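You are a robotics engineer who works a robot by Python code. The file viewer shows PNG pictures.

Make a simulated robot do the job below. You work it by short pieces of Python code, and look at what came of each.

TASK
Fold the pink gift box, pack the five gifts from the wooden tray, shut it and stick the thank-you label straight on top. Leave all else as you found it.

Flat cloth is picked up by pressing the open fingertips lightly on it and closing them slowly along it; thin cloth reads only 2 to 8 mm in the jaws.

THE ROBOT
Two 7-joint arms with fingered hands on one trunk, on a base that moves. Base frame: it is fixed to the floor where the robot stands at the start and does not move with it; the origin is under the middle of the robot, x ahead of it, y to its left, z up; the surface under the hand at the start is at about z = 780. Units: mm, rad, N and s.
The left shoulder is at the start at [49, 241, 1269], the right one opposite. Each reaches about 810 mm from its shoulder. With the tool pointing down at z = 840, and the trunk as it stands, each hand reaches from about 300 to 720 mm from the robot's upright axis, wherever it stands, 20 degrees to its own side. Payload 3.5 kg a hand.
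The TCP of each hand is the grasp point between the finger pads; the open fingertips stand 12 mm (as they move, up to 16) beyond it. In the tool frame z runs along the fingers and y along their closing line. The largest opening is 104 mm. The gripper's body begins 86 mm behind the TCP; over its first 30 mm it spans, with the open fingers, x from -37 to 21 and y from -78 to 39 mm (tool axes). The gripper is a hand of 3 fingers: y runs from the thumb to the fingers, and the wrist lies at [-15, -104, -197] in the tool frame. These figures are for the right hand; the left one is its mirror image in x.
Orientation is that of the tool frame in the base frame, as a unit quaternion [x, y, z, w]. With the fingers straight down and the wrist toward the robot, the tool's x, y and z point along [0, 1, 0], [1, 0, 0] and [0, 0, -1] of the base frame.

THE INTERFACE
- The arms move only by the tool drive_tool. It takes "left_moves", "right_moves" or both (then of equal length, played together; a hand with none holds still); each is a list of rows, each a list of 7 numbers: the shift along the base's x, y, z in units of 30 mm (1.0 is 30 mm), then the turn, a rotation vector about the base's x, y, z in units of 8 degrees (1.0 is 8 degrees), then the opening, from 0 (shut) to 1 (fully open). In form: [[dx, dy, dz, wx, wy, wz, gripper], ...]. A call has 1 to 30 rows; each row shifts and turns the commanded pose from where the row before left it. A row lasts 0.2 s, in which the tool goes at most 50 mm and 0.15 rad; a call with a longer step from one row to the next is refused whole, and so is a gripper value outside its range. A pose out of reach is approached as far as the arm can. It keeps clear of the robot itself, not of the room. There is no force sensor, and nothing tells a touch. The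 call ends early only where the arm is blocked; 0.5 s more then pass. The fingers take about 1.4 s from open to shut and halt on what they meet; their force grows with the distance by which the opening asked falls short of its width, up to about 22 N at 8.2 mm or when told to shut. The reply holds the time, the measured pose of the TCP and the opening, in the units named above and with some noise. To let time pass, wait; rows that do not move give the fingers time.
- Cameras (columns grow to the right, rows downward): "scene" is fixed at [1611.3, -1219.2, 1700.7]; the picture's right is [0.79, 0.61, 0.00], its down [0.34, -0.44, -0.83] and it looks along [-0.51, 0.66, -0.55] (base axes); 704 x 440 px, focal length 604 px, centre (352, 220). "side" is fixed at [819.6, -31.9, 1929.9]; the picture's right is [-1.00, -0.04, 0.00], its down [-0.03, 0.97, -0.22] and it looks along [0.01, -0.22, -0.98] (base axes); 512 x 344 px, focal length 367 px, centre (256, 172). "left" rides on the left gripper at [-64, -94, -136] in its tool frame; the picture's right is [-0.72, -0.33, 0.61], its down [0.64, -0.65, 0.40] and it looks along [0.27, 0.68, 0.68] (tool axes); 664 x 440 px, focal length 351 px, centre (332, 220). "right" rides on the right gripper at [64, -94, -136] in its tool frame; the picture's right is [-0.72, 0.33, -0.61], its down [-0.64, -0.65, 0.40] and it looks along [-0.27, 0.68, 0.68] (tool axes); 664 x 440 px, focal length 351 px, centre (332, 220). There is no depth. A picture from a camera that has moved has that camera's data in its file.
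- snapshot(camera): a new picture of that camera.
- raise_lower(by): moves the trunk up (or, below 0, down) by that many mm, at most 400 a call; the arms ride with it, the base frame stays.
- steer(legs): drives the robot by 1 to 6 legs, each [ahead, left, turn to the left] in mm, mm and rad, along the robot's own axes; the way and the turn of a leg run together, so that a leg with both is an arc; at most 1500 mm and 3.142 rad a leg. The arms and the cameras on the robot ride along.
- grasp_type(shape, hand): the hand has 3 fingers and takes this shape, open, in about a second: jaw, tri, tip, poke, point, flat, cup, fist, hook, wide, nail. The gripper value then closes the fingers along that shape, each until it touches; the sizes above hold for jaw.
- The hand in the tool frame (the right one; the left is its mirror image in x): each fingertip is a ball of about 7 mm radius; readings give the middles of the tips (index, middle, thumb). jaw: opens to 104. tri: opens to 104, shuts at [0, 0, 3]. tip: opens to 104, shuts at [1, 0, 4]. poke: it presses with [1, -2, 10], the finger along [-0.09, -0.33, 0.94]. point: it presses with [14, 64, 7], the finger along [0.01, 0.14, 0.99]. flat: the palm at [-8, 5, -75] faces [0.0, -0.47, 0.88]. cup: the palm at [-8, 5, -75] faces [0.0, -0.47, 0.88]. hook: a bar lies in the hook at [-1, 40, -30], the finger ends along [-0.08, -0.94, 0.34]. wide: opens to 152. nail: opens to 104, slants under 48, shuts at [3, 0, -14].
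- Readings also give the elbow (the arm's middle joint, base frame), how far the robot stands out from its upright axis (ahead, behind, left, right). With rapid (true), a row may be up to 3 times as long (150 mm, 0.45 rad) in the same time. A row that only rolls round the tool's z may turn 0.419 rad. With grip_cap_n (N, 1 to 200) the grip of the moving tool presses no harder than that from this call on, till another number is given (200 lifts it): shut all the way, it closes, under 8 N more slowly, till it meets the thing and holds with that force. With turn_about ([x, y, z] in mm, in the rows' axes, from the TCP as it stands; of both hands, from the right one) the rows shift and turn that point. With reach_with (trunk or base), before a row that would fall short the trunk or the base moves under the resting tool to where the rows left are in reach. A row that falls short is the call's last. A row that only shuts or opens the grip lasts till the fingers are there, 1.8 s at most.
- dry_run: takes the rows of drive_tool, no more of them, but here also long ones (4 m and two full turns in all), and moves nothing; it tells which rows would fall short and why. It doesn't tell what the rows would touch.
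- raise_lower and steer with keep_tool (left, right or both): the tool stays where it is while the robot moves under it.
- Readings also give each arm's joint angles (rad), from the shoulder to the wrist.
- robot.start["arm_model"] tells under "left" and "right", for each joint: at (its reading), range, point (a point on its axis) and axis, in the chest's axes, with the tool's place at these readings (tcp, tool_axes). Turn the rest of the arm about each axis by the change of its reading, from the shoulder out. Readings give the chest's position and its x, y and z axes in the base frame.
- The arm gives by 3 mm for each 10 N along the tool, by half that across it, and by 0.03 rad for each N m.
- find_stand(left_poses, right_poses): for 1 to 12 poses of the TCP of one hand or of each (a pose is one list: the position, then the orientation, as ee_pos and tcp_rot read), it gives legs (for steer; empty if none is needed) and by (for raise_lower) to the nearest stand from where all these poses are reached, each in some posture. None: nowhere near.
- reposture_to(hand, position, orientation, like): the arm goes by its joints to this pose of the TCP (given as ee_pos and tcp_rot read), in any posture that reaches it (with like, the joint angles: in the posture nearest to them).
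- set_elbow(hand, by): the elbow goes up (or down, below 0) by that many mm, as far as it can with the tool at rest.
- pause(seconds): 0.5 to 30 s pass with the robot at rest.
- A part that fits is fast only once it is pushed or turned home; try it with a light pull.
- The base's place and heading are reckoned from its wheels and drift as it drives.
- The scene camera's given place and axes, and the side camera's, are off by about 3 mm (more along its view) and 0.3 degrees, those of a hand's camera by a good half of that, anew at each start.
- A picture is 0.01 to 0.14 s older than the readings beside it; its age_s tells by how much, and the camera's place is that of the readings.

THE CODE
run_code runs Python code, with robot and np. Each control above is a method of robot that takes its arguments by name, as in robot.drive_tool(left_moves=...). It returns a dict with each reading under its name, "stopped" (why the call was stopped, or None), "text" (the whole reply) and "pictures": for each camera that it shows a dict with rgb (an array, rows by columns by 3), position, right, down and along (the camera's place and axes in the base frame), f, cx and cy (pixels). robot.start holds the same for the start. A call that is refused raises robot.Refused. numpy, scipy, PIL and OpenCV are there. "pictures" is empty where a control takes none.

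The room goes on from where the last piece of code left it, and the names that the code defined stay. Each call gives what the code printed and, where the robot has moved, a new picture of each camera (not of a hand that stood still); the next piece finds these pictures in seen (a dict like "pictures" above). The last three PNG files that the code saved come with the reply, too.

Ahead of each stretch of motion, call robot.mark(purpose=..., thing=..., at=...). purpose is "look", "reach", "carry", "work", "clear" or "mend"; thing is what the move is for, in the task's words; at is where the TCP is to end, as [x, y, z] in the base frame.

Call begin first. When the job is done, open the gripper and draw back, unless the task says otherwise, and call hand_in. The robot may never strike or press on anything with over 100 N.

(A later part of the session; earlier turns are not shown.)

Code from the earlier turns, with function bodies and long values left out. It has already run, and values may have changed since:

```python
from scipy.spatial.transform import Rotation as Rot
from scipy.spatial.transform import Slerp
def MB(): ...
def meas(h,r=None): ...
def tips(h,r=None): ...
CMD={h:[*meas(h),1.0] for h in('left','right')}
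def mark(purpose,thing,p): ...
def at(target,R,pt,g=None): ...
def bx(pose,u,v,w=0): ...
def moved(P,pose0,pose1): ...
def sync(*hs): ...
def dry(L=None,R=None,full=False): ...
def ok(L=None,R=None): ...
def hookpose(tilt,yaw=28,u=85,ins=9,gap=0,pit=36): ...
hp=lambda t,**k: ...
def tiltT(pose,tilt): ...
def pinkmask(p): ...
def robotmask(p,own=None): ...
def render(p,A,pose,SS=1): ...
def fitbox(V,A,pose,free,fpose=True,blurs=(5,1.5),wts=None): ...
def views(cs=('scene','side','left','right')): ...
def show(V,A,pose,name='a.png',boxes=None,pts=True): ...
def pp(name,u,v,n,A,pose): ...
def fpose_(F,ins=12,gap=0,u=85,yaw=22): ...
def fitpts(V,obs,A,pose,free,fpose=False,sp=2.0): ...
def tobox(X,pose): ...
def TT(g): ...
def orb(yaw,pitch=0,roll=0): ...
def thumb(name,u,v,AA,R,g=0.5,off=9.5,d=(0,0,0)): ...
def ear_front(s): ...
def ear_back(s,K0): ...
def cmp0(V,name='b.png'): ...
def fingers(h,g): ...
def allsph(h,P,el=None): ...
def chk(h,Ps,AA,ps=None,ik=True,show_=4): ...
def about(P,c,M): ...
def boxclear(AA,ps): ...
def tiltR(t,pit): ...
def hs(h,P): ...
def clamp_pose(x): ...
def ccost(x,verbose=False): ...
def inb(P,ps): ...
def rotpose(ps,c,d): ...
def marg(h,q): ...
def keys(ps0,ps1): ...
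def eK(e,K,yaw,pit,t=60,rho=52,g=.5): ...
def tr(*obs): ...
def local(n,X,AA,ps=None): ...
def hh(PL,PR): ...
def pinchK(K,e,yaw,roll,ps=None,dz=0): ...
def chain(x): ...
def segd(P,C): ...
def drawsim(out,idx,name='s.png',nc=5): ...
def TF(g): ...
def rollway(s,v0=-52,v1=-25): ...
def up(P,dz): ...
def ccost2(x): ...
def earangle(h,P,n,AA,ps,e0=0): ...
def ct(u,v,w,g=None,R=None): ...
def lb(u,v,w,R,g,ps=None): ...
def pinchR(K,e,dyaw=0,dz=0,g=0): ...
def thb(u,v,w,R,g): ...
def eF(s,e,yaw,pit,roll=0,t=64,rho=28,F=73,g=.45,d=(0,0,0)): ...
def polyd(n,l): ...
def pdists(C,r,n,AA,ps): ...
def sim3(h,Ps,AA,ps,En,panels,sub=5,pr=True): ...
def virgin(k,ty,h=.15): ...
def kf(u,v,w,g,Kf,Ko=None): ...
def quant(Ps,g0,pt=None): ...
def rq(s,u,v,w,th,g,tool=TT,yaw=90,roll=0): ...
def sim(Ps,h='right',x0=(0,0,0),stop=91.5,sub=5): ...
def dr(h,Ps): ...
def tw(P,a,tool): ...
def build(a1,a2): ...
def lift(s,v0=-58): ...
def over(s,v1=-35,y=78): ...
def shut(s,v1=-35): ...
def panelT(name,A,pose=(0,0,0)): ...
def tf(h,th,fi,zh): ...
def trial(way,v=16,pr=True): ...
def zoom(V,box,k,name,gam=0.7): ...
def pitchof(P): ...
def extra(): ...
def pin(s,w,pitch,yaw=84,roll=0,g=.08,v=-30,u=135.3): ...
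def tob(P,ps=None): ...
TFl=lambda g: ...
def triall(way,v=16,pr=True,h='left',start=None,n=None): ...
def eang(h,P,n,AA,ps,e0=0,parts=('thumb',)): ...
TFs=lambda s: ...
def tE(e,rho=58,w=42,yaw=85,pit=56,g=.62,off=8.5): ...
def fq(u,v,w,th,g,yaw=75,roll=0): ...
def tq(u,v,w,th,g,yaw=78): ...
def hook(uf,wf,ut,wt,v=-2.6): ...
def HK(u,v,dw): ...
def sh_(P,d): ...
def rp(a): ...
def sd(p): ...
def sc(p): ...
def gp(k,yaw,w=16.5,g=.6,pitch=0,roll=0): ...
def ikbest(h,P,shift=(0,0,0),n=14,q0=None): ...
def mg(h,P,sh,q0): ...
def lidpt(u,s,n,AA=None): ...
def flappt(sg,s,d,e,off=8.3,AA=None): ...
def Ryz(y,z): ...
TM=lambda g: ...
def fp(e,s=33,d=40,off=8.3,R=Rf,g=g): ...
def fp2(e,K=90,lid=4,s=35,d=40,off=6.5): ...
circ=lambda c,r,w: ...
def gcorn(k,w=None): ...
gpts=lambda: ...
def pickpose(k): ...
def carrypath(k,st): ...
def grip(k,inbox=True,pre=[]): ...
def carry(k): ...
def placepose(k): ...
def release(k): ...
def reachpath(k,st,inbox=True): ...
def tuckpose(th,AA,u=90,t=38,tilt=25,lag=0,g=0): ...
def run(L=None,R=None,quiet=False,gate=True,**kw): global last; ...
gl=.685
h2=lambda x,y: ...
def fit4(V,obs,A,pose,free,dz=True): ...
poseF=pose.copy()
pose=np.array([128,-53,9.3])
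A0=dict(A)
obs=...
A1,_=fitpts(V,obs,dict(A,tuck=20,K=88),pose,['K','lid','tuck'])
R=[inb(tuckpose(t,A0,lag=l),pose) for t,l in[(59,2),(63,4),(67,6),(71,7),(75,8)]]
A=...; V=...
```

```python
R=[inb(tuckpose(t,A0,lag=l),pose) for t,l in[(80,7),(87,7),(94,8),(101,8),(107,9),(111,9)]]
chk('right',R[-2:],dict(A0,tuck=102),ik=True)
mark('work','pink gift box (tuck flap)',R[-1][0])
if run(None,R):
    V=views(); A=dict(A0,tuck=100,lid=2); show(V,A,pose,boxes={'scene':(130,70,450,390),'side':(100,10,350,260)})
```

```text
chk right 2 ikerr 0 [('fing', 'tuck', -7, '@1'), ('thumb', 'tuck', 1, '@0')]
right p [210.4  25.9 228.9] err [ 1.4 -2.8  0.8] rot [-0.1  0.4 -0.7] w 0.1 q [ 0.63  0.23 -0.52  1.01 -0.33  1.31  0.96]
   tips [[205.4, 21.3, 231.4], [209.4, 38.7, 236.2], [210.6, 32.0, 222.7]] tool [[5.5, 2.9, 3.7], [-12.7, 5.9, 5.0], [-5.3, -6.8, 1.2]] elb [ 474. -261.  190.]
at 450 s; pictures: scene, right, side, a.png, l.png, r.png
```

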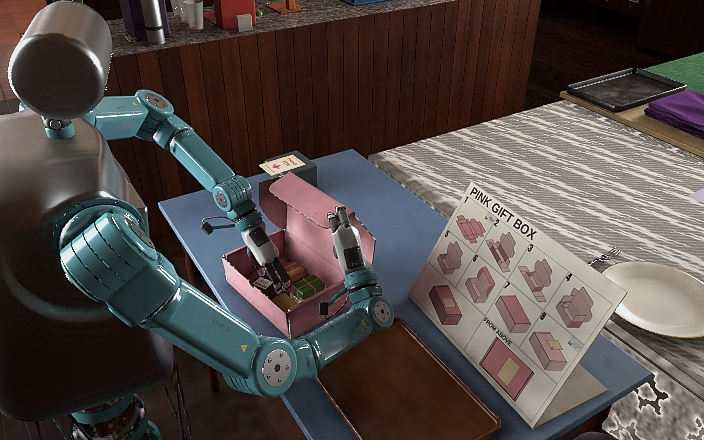

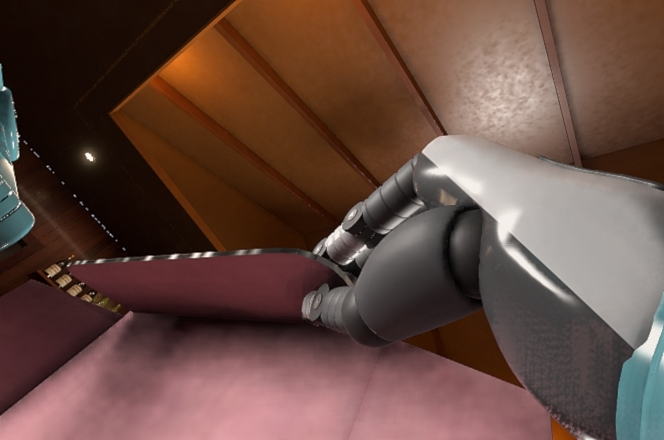

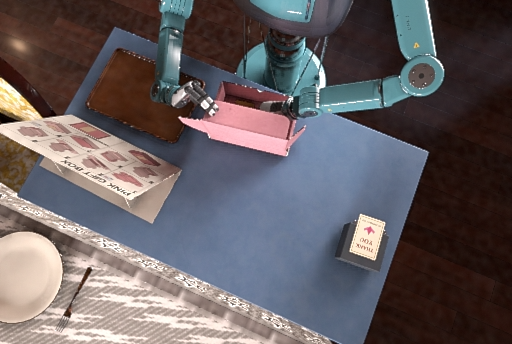

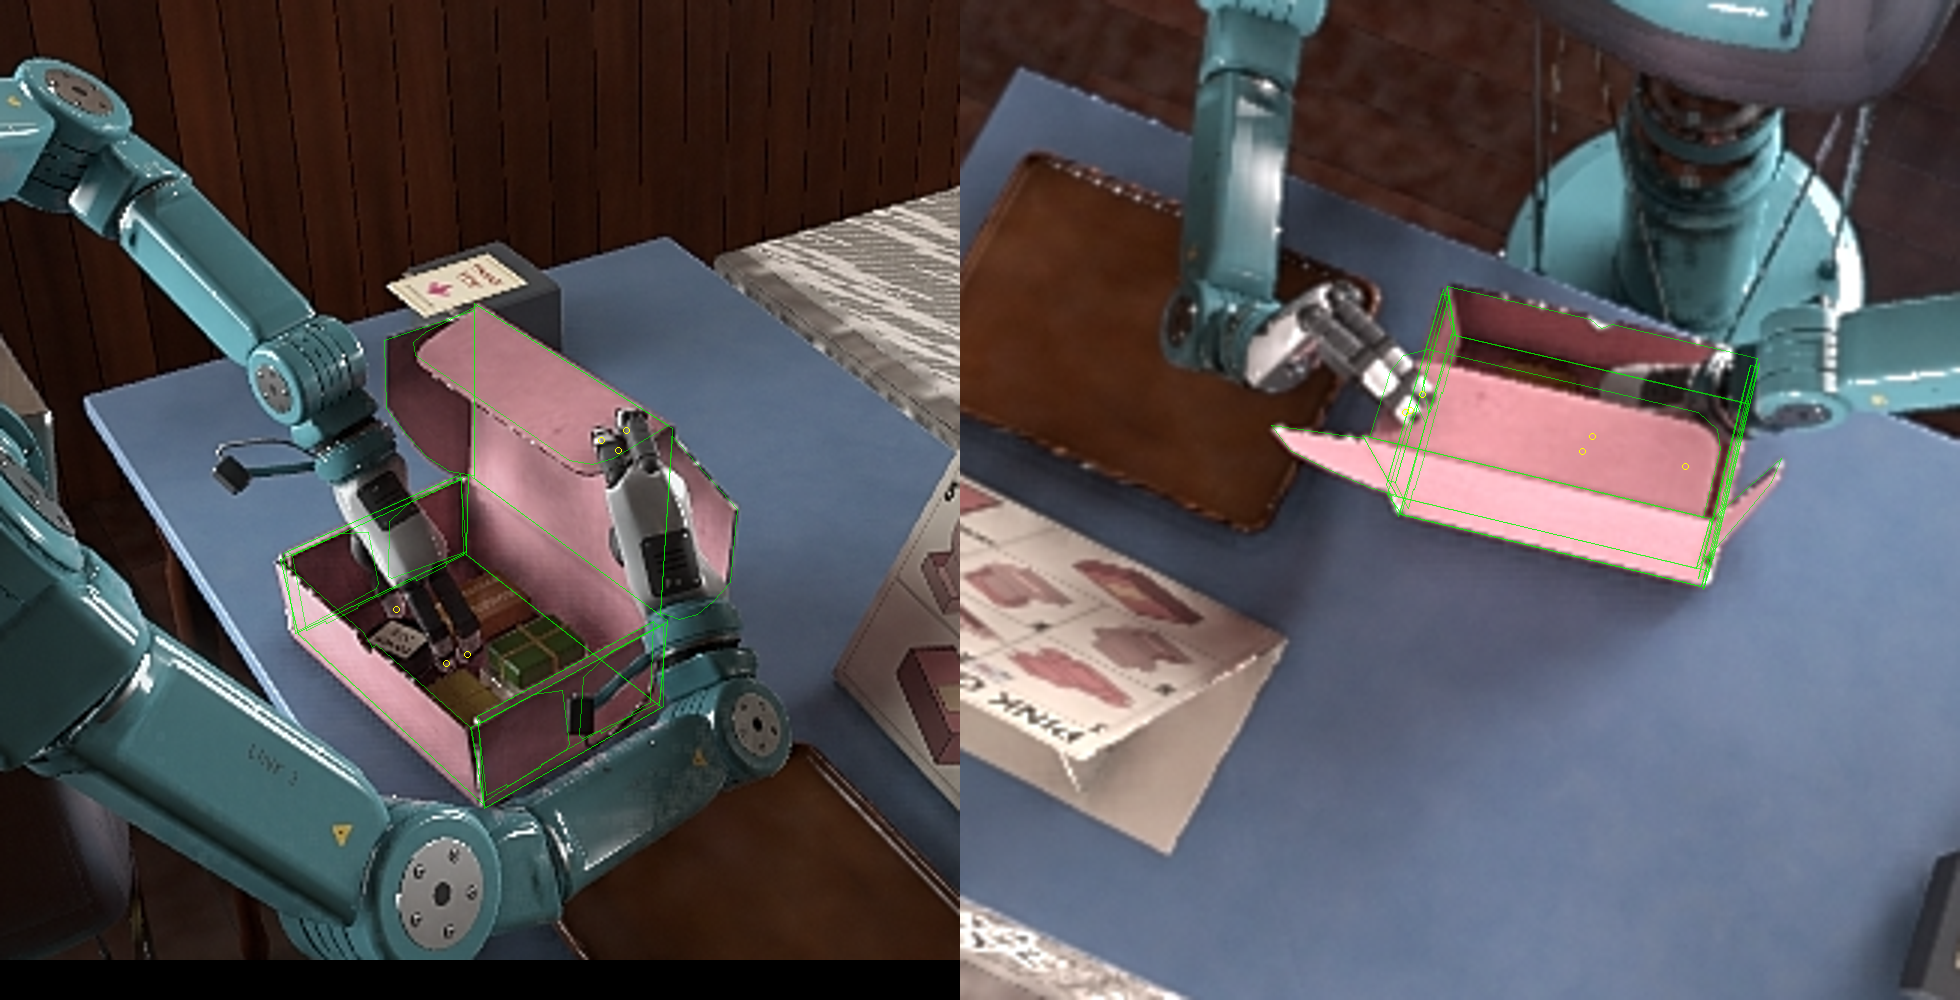

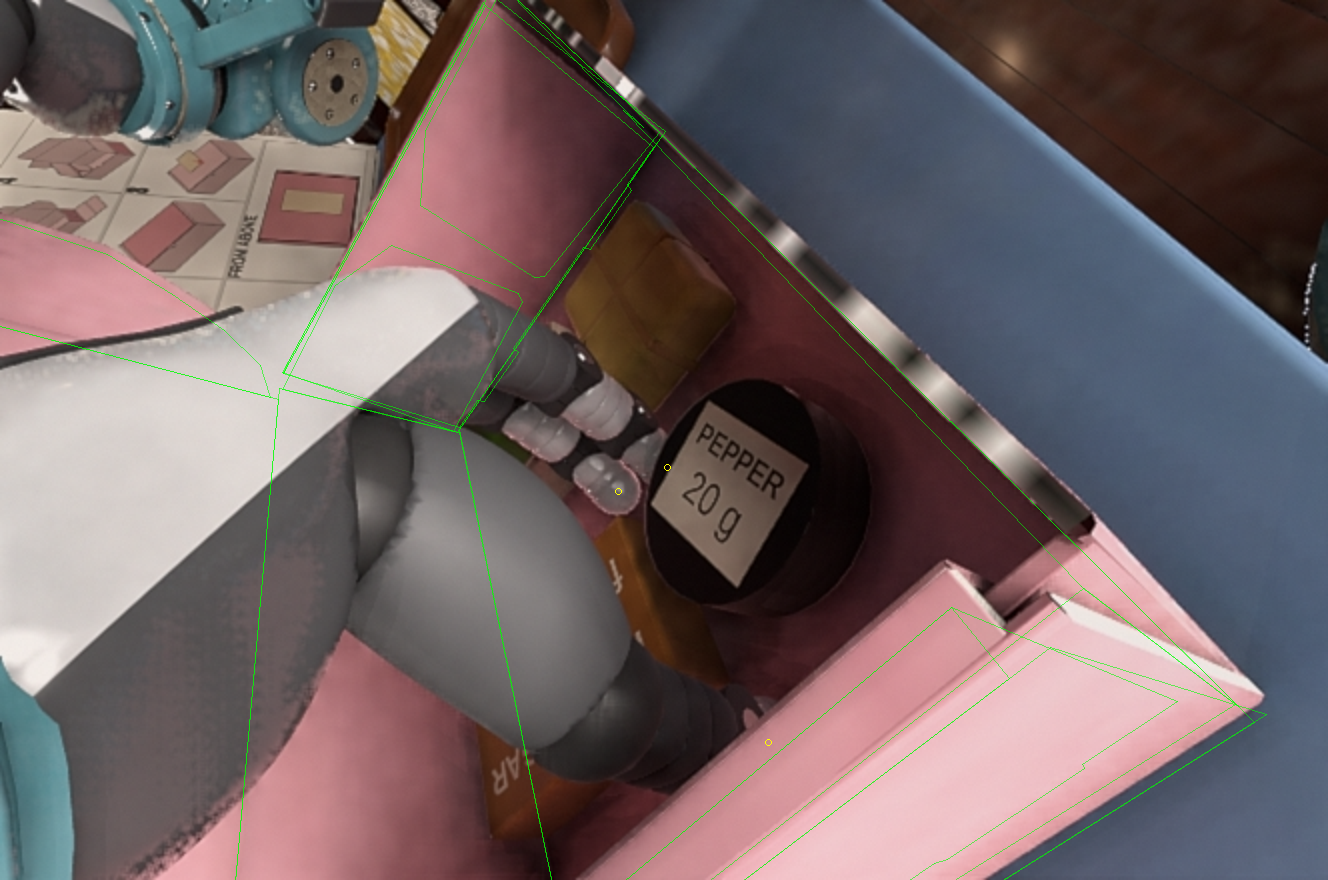

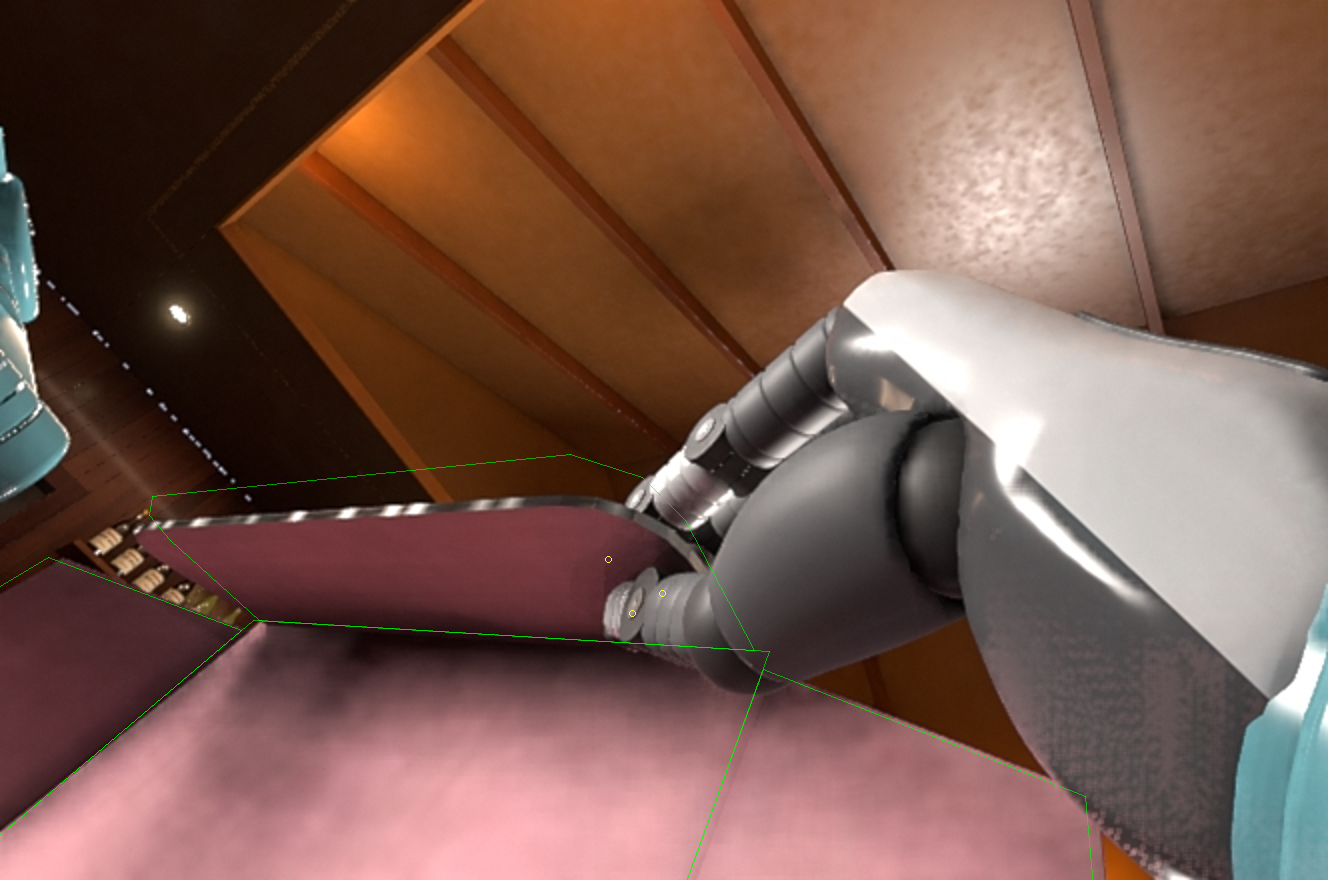

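```python
obs=[('right','lid',(-117.5,320),h2(262,621)),('right','tuck',((-93,392.5),(93,392.5)),h2(260,518)),('right','tuck',((-93,392.5),(93,392.5)),h2(540,501)),('right','dR',((117.5,314),(187,290)),h2(950,745))]
A1,_=fitpts(V,obs,dict(A,tuck=110),pose,['lid','tuck'])
g=.42; RfR=Ryz((0,1,-.25),(-.97,.06,-.15)); TMR=lambda g:[-11,52*g+7,4.]
def fpR(e,K=84,lid=.3,s=40,d=39,off=6.5): return at(flappt(1,s,d,e,off,dict(A0,K=K,lid=lid)),RfR,TMR(g),g)
Ra=[inb(tuckpose(t,A0,lag=l),pose) for t,l in[(106,9),(99,8),(91,7),(83,6),(76,5)]]
Pb=tuckpose(70,A0,lag=6,g=g); Pc=tuckpose(62,A0,lag=14,g=g); Pc=sh_(Pc,-Pc[1][:,2]*45+[8,0,0])
sl=Slerp([0,1],Rot.from_matrix([Pc[1],RfR])); Pd=fpR(0,s=165,d=52,off=24); Pd=(Pd[0],sl(.85).as_matrix(),g)
way=[Pc,Pd,fpR(0,s=100,d=42,off=22),fpR(0,off=17)]
Rb_=[inb(Pb,pose)]*2+triall(way,v=26,h='right',start=inb(Pb,pose))
At=dict(A0,tuck=62); chk('right',Rb_,At); print(dr('right',(Ra+Rb_)[:30]),len(Ra+Rb_))
Rc=[inb(fpR(e,K,l),pose) for e,K,l in[(0,85,1),(0,89,3),(10,90,4),(25,90,4),(40,90,4),(55,89,3),(70,88,2),(82,86,1),(92,85,1),(100,84.5,.5)]]
print(dr('right',[Rb_[-1]]+Rc)); print([hh(CMD['left'],P) for P in Rc[::3]])
for P,e in zip(Rc[::3],(0,25,70,100)): chk('right',[P,P],dict(At,dR=e,K=86),ik=True)
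```

```text
pose [128.  -53.    9.3] {'K': 84.0, 'lid': 1.3, 'F': 85.5, 'tuck': 109.6, 'eFL': 90.0, 'eFR': 90.0, 'eKR': 90.0, 'eKL': 90.0, 'dL': 58.0, 'dR': 0.0, 'SR': 90.0, 'tl': 0.0, 'rR': 85.0, 'IR': 95.0, 'SL': 90.0, 'tr': 0.0, 'rL': 85.0, 'IL': 95.0} res [-2.5  1.3 -0.1  0.1 -0.6 -0.  -0. ]
16 [(0, -0.8, -0.1, 1.6), (0, -1.1, 0.4, 1.6), (0, -1.5, 0.7, 1.7), (0, -1.9, 0.7, 2.1), (0, -2.0, 0.7, 2.3), (0, -1.9, 0.7, 2.2)] (0, -1.9, 0.7, 2.2)
 chk right 18 ikerr 0 [('fing', 'dR', 9, '@17'), ('fing', 'tuck', 15, '@1'), ('thumb', 'tuck', 20, '@2'), ('palm', 'dR', 23, '@17'), ('thumb', 'dR', 24, '@14')]
every row is in reach 23
every row is in reach
[(164, np.str_('fing'), np.str_('thumb')), (157, np.str_('fing'), np.str_('thumb')), (142, np.str_('fing'), np.str_('thumb')), (128, np.str_('palm'), np.str_('thumb'))]
 chk right 2 ikerr 0 [('fing', 'dR', 0, '@1'), ('palm', 'dR', 24, '@1')]
 chk right 2 ikerr 0 [('fing', 'dR', -7, '@1'), ('palm', 'dR', 29, '@0')]
 chk right 2 ikerr 0 [('fing', 'dR', -5, '@0'), ('thumb', 'dR', 22, '@0')]
 chk right 2 ikerr 0 [('fing', 'dR', -5, '@1'), ('thumb', 'dR', 16, '@1')]
at 450 s; pictures: scene, side
```

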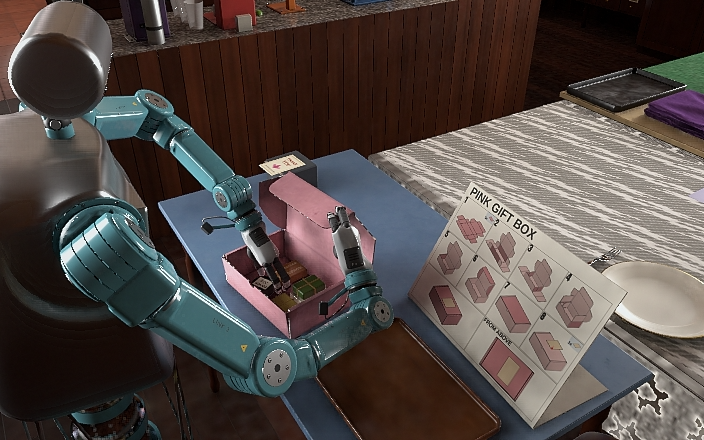

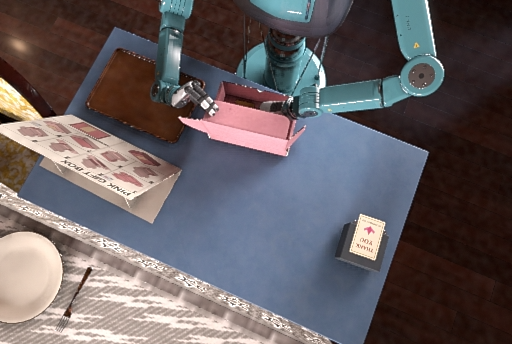

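```python
Ra=[inb(tuckpose(t,A0,lag=l),pose) for t,l in[(107,9),(100,8),(92,7),(85,7)]]
Pb=tuckpose(80,A0,lag=7,g=g)
Rb_=[inb(Pb,pose),inb(tuckpose(75,A0,lag=8,g=g),pose),inb(tuckpose(70,A0,lag=8,g=g),pose)]; Rb_+=triall(way,v=26,h='right',start=Rb_[-1],pr=False)
chk('right',Rb_[2:],At)
mark('reach','pink gift box (right dust flap)',Rb_[-1][0])
if run(None,Ra+Rb_):
    V=views(); A=dict(A0,tuck=62,lid=1); show(V,A,pose,boxes={'scene':(130,70,450,390),'side':(100,10,350,260)})
```

```text
chk right 16 ikerr 0 [('fing', 'dR', 9, '@15'), ('fing', 'tuck', 15, '@0'), ('thumb', 'tuck', 20, '@1'), ('palm', 'dR', 23, '@15'), ('thumb', 'dR', 24, '@12')]
right p [269.4  54.8 135.3] err [ 1.  -1.4  0.3] rot [-0.  -0.1  0.3] w 43.3 q [ 1.1   0.79 -1.56  1.39  0.16  0.36  2.59]
   tips [[262.9, 83.7, 133.6], [264.3, 80.1, 117.9], [268.9, 25.7, 140.8]] tool [[5.7, 28.9, 3.6], [-10.4, 28.9, 5.1], [-0.9, -29.5, 2.7]] elb [ 611. -231.  305.]
at 455 s; pictures: scene, right, side, a.png, l.png, r.png
```

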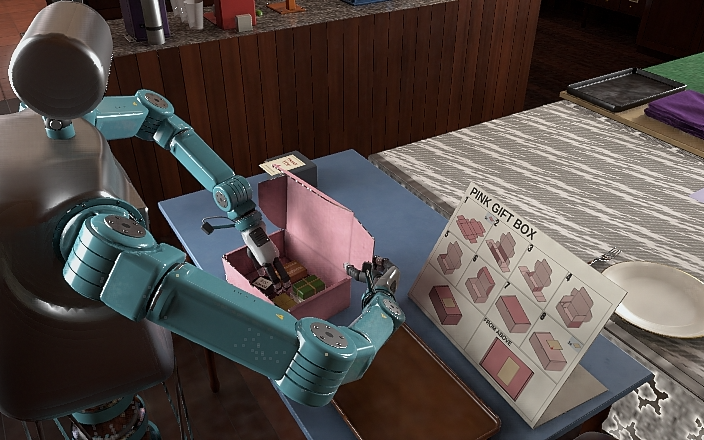

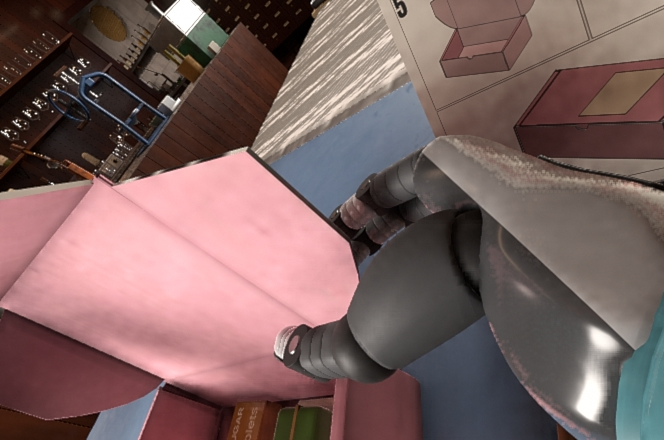

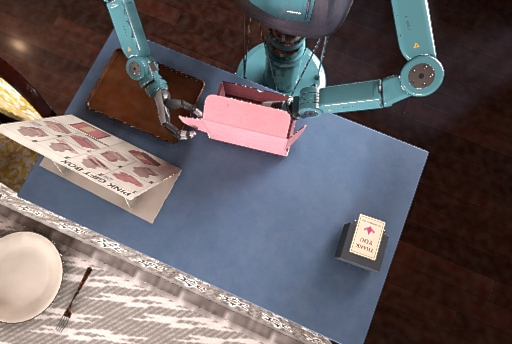

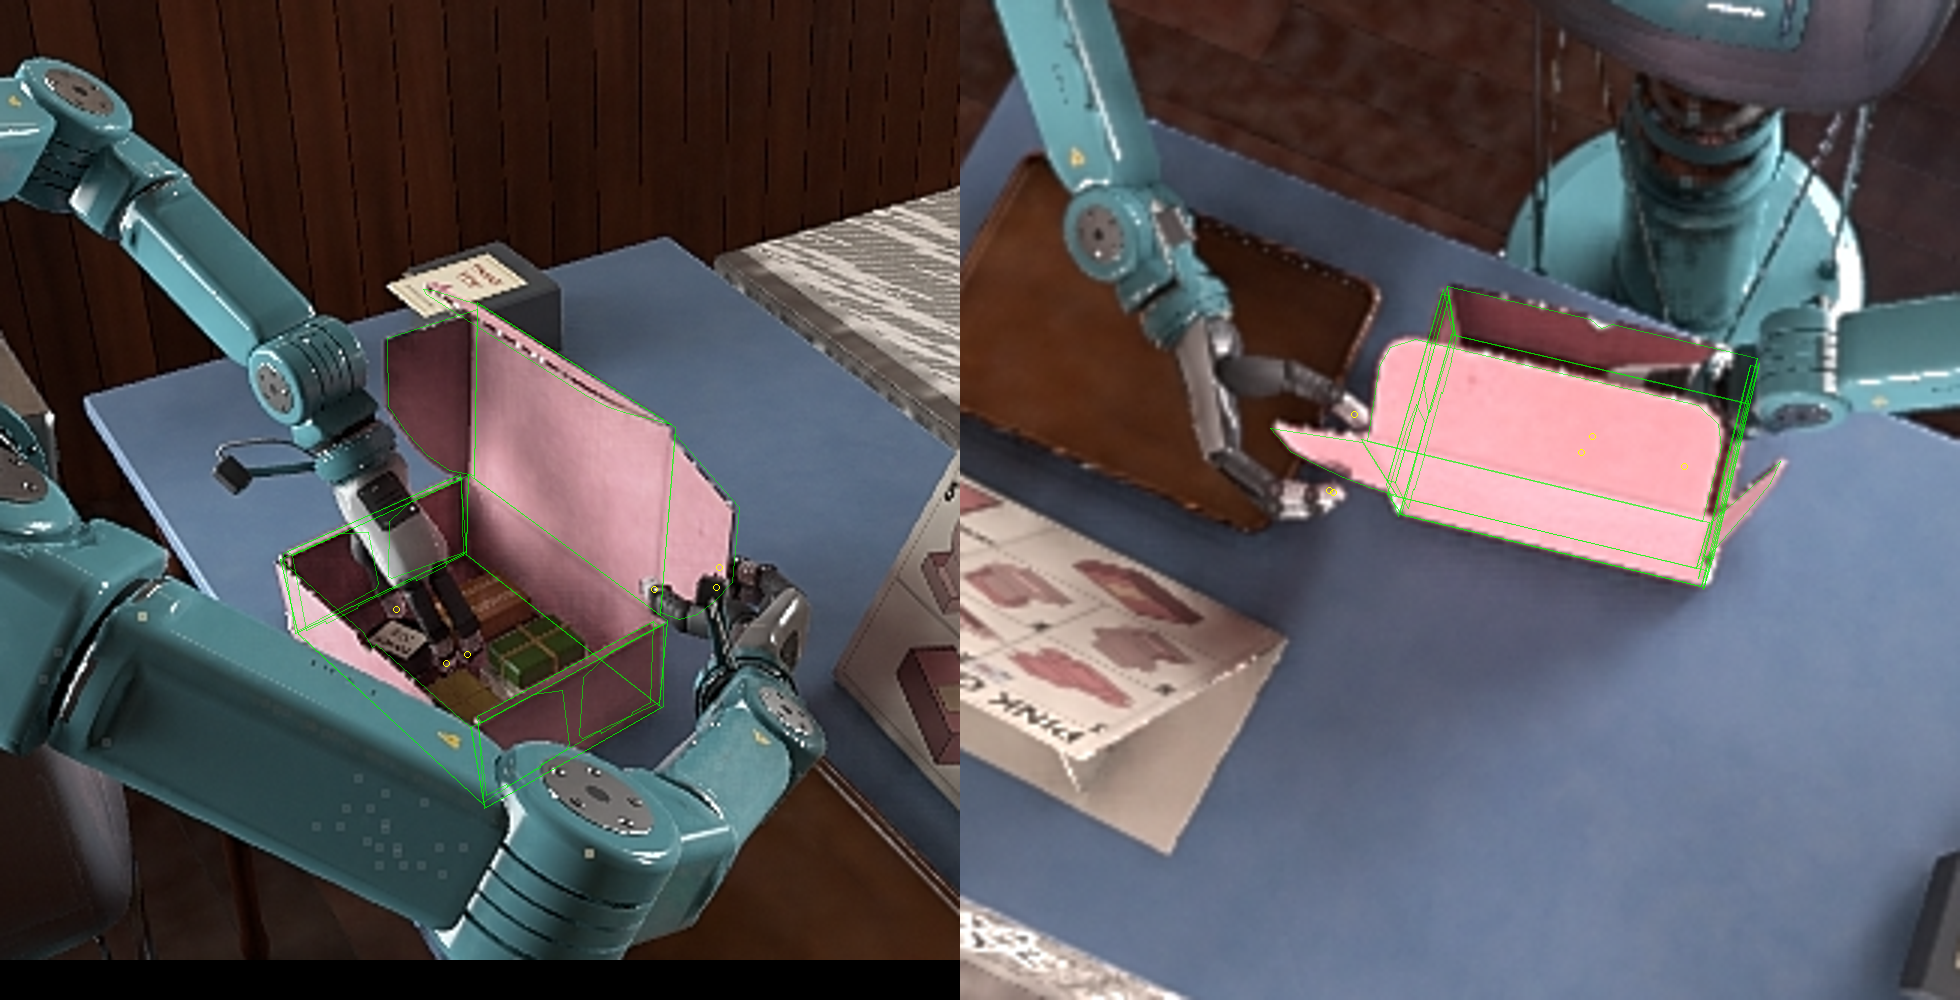

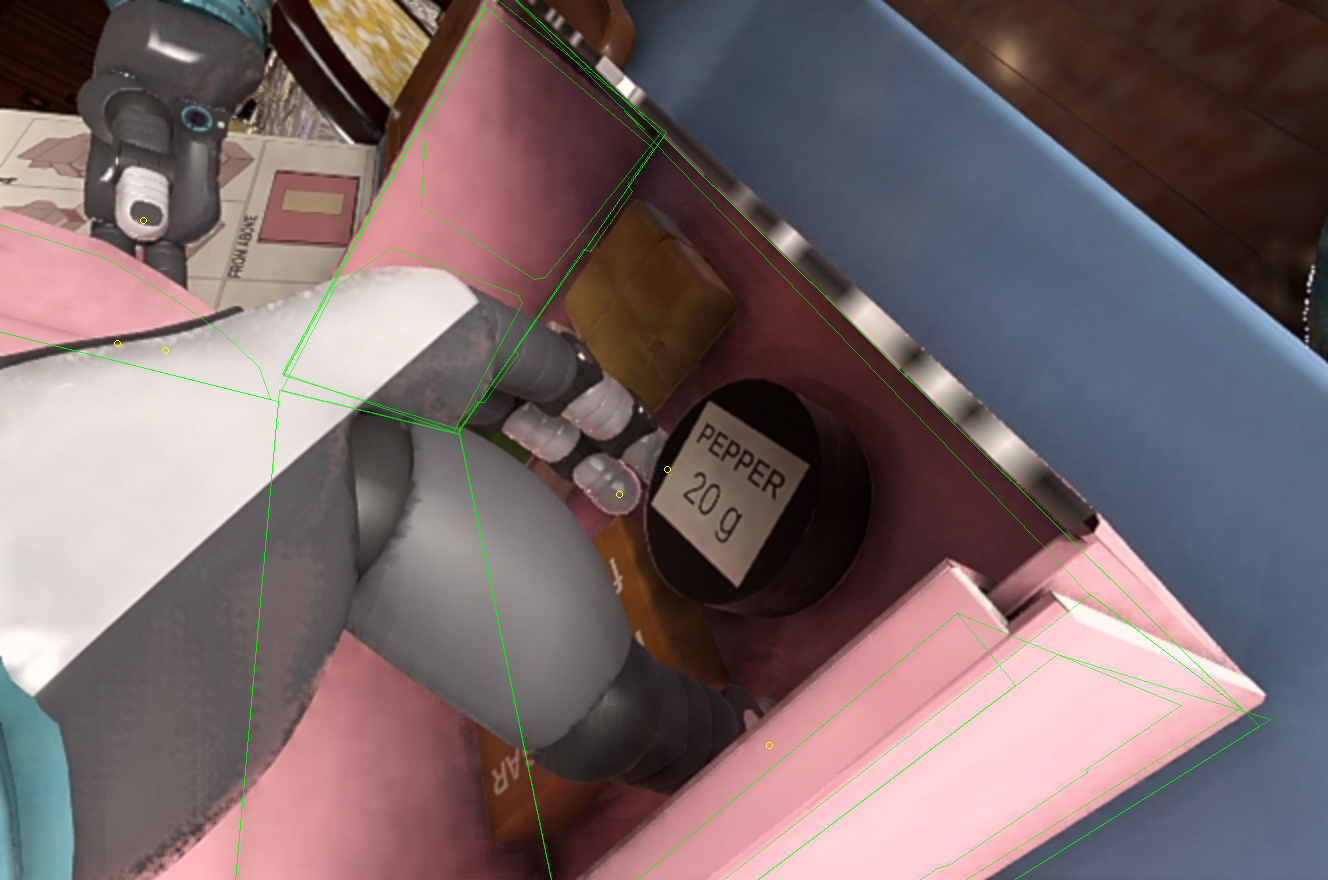

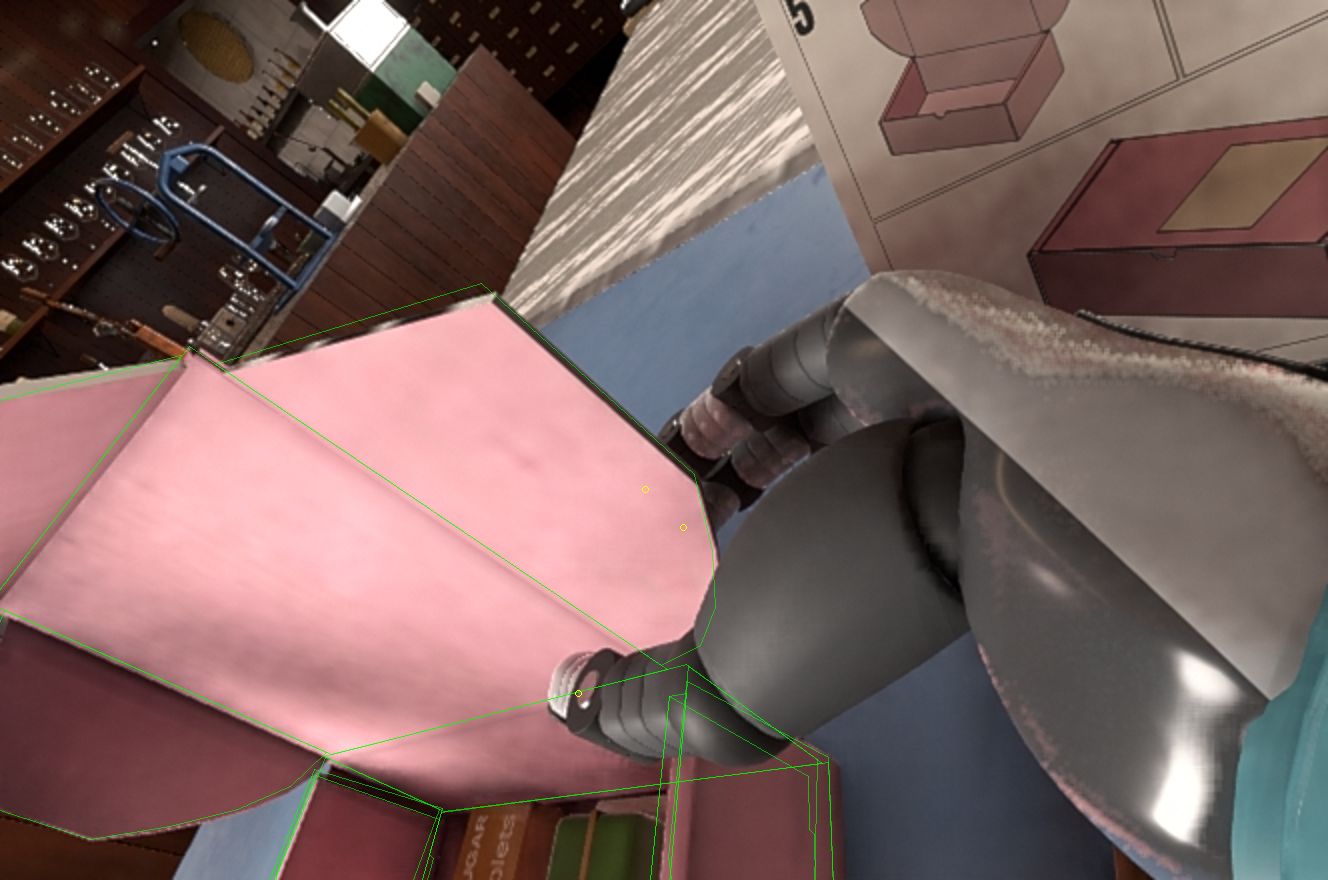

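```python
Lm=(*meas('left'),gl); chk('left',[Lm,Lm],dict(A,K=90,lid=10)); chk('left',[Lm,Lm],dict(A,K=90,lid=4))
Rc=[inb(fpR(e,K,l),pose) for e,K,l in[(0,85,1),(3,88,2),(12,89,3),(25,89,4),(40,89,4),(55,88,3),(70,87,2),(82,86,1),(92,85,1),(100,84.5,.5)]]
mark('work','pink gift box (right dust flap)',Rc[-1][0])
if run(None,Rc):
    V=views(); A=dict(A0,tuck=61,lid=1,dR=100,K=85); show(V,A,pose,boxes={'scene':(130,70,450,390),'side':(100,10,350,260)})
```

```text
chk left 2 ikerr 0 [('wrist', 'dL', -18, '@0'), ('fore', 'dL', -10, '@0'), ('fing', 'base', 1, '@0'), ('thumb', 'base', 1, '@0'), ('thenar', 'IL', 23, '@1'), ('thumb', 'IL', 24, '@1')]
 chk left 2 ikerr 0 [('wrist', 'dL', -8, '@0'), ('fore', 'dL', 0, '@0'), ('fing', 'base', 1, '@0'), ('thumb', 'base', 1, '@0'), ('thenar', 'IL', 23, '@1'), ('thumb', 'IL', 24, '@1')]
right p [243.9  -6.9 137.8] err [ 5.  -0.  -2.4] rot [-0.3 -0.6 -0.5] w 45.5 q [ 0.93  0.88 -1.43  1.71  0.2   0.13  2.45]
   tips [[237.5, 25.3, 135.0], [240.7, 16.9, 120.5], [242.9, -36.0, 143.4]] tool [[5.6, 32.3, 3.8], [-10.7, 27.4, 3.8], [-0.9, -29.5, 2.7]] elb [ 631. -271.  291.]
at 457 s; pictures: scene, right, side, a.png, l.png, r.png
```

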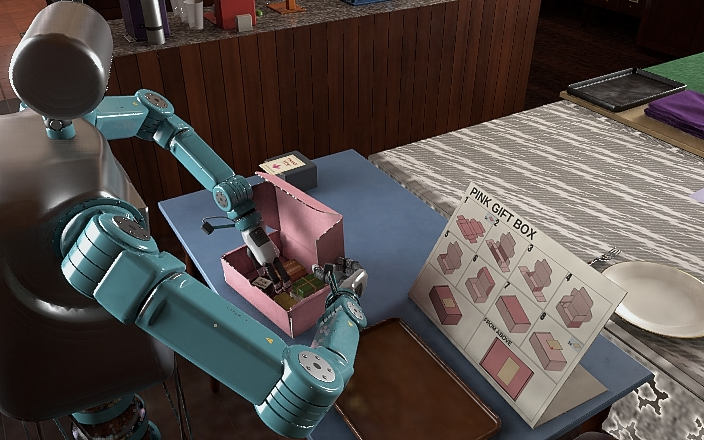

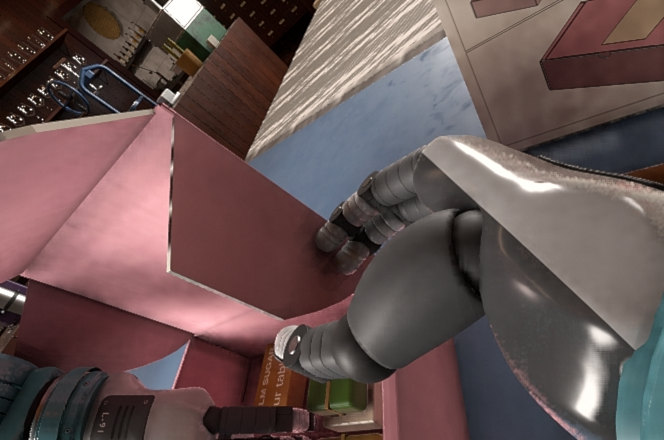

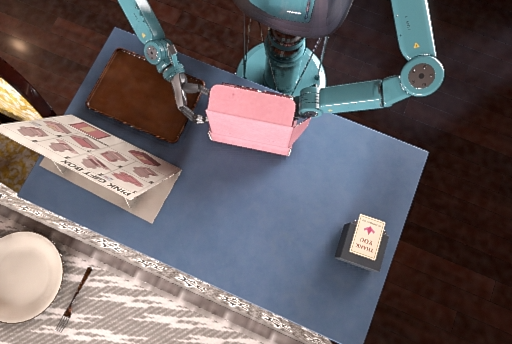

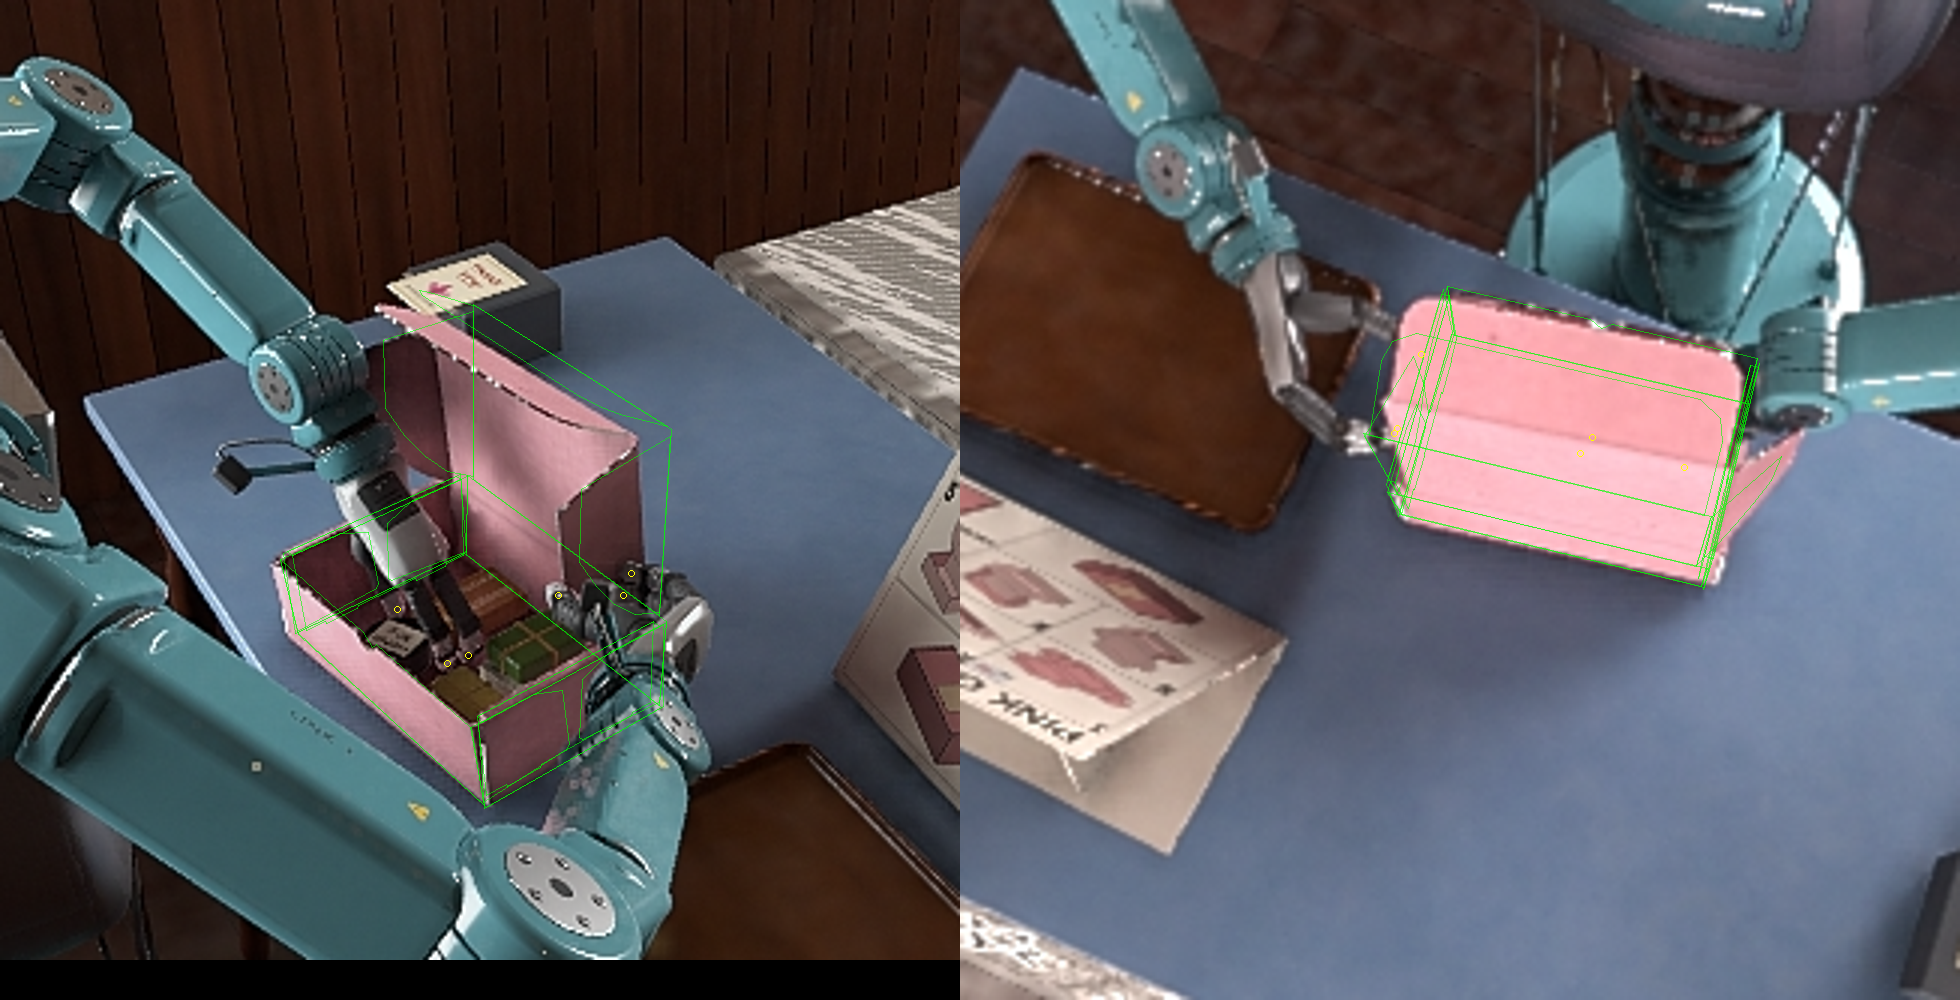

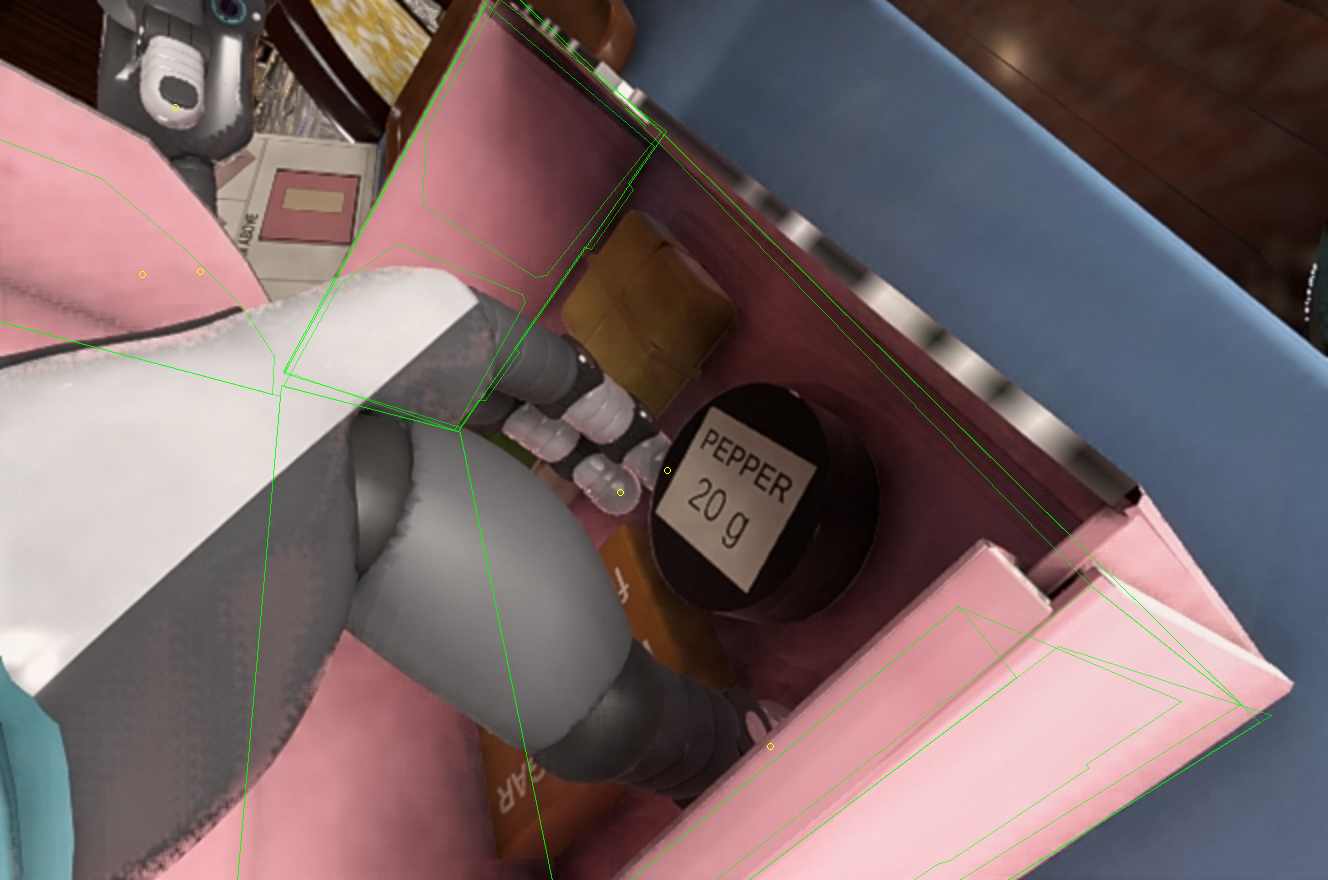

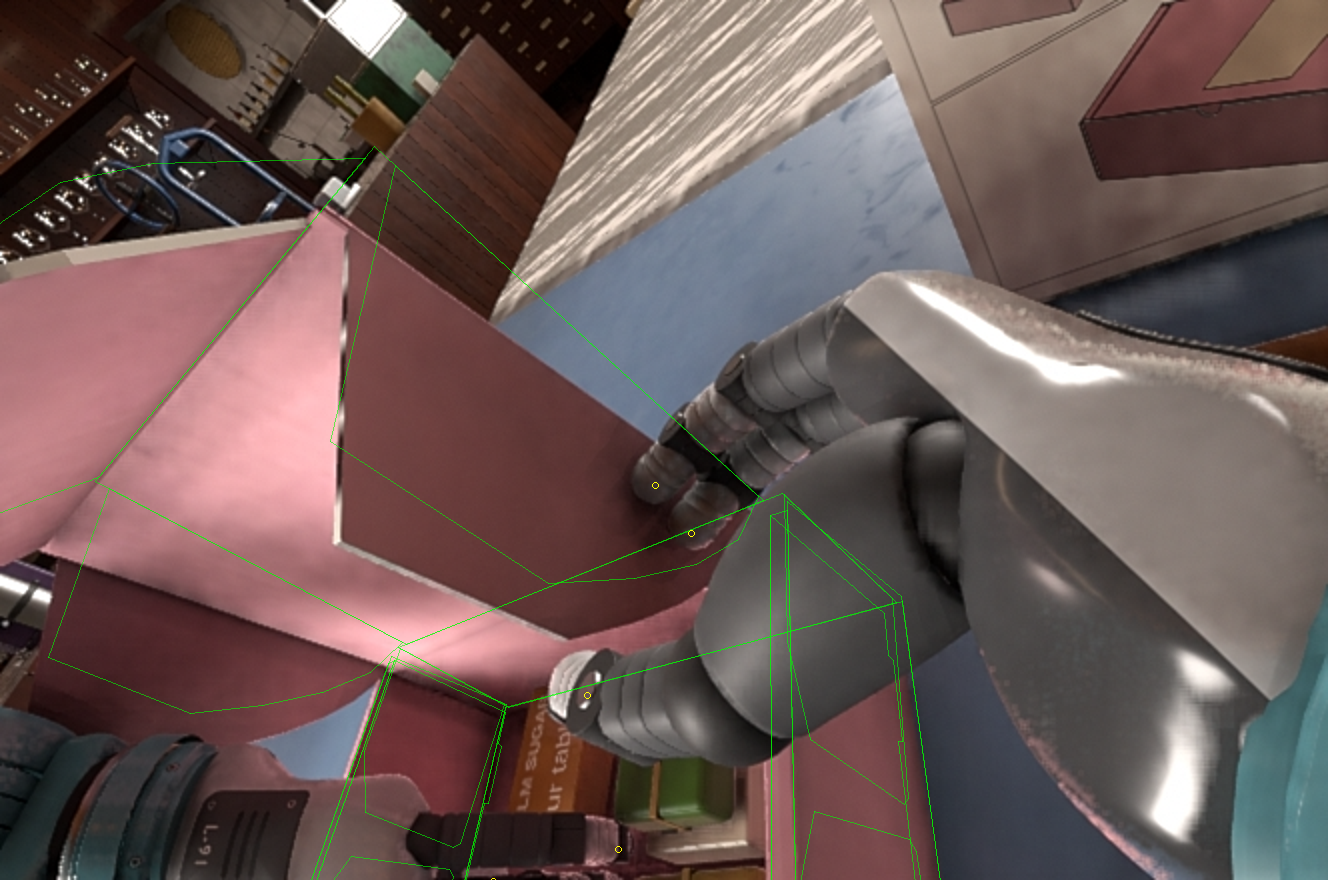

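```python
sc=lambda x,y:(130+x/3,70+y/3); sd=lambda x,y:(100+(x-960)/4,10+y/4)
obs=[('right','dR',(187,290),h2(338,543)),('right','dR',(187,229),h2(568,638)),('right','dR',(117.5,314),h2(345,232)),('right','lid',(-117.5,320),h2(47,550)),('right','lid',((117.5,200),(117.5,320)),h2(600,408)),
     ('right','tuck',((113,320),(113,370)),h2(100,254)),('right','lid',((-117.5,200),(-117.5,320)),h2(380,668)),
     ('left','F',(-126,-160),h2(1140,490)),('left','F',(-126,-81.5),h2(1292,686)),('left','F',((-126,-160),(126,-160)),h2(760,192)),('left','SR',((207.5,-70),(207.5,70)),h2(400,150)),('left','dR',(187,229),h2(150,140)),
     ('scene','dR',(187,290),sc(559,507)),('scene','lid',(117.5,320),sc(637,440)),('scene','F',(126,-81.5),sc(486,806)),('side','K',(-126,160),sd(1722,575))]
A4,ps4=fit4(V,obs[:-1],dict(A,K=89,lid=10,dR=90),pose,['K','lid','dR','tuck','F'])
print([local('dR',t,A4,ps4).round(1) for t in tips('right')])
show(V,A4,ps4,boxes={'scene':(130,70,450,390),'side':(100,10,350,260)})
```

```text
[126.5 -56.7  11.2   0.3] {'K': 89.6, 'lid': 2.9, 'dR': 94.9, 'tuck': 57.8, 'F': 85.9} [-1.9 -0.2  0.1  2.3  0.3 -0.9 -2.3 -1.   0.4  0.3 -0.8  1.7  1.7 -0.3 -1.6  0.1  1.4 -0.3  1.3  0.9  3.3  2.3 -1.5  0.  -0.3  0.2 -2.1  1.5 -1.   0.1  0.1 -0.1 -0.4
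  0.8]
[array([137.4, 216.1,  -9. ]), array([146.7, 202. , -11.3]), array([198.5, 227.3,  -7.6])]
at 457 s; pictures: a.png, l.png, r.png
```

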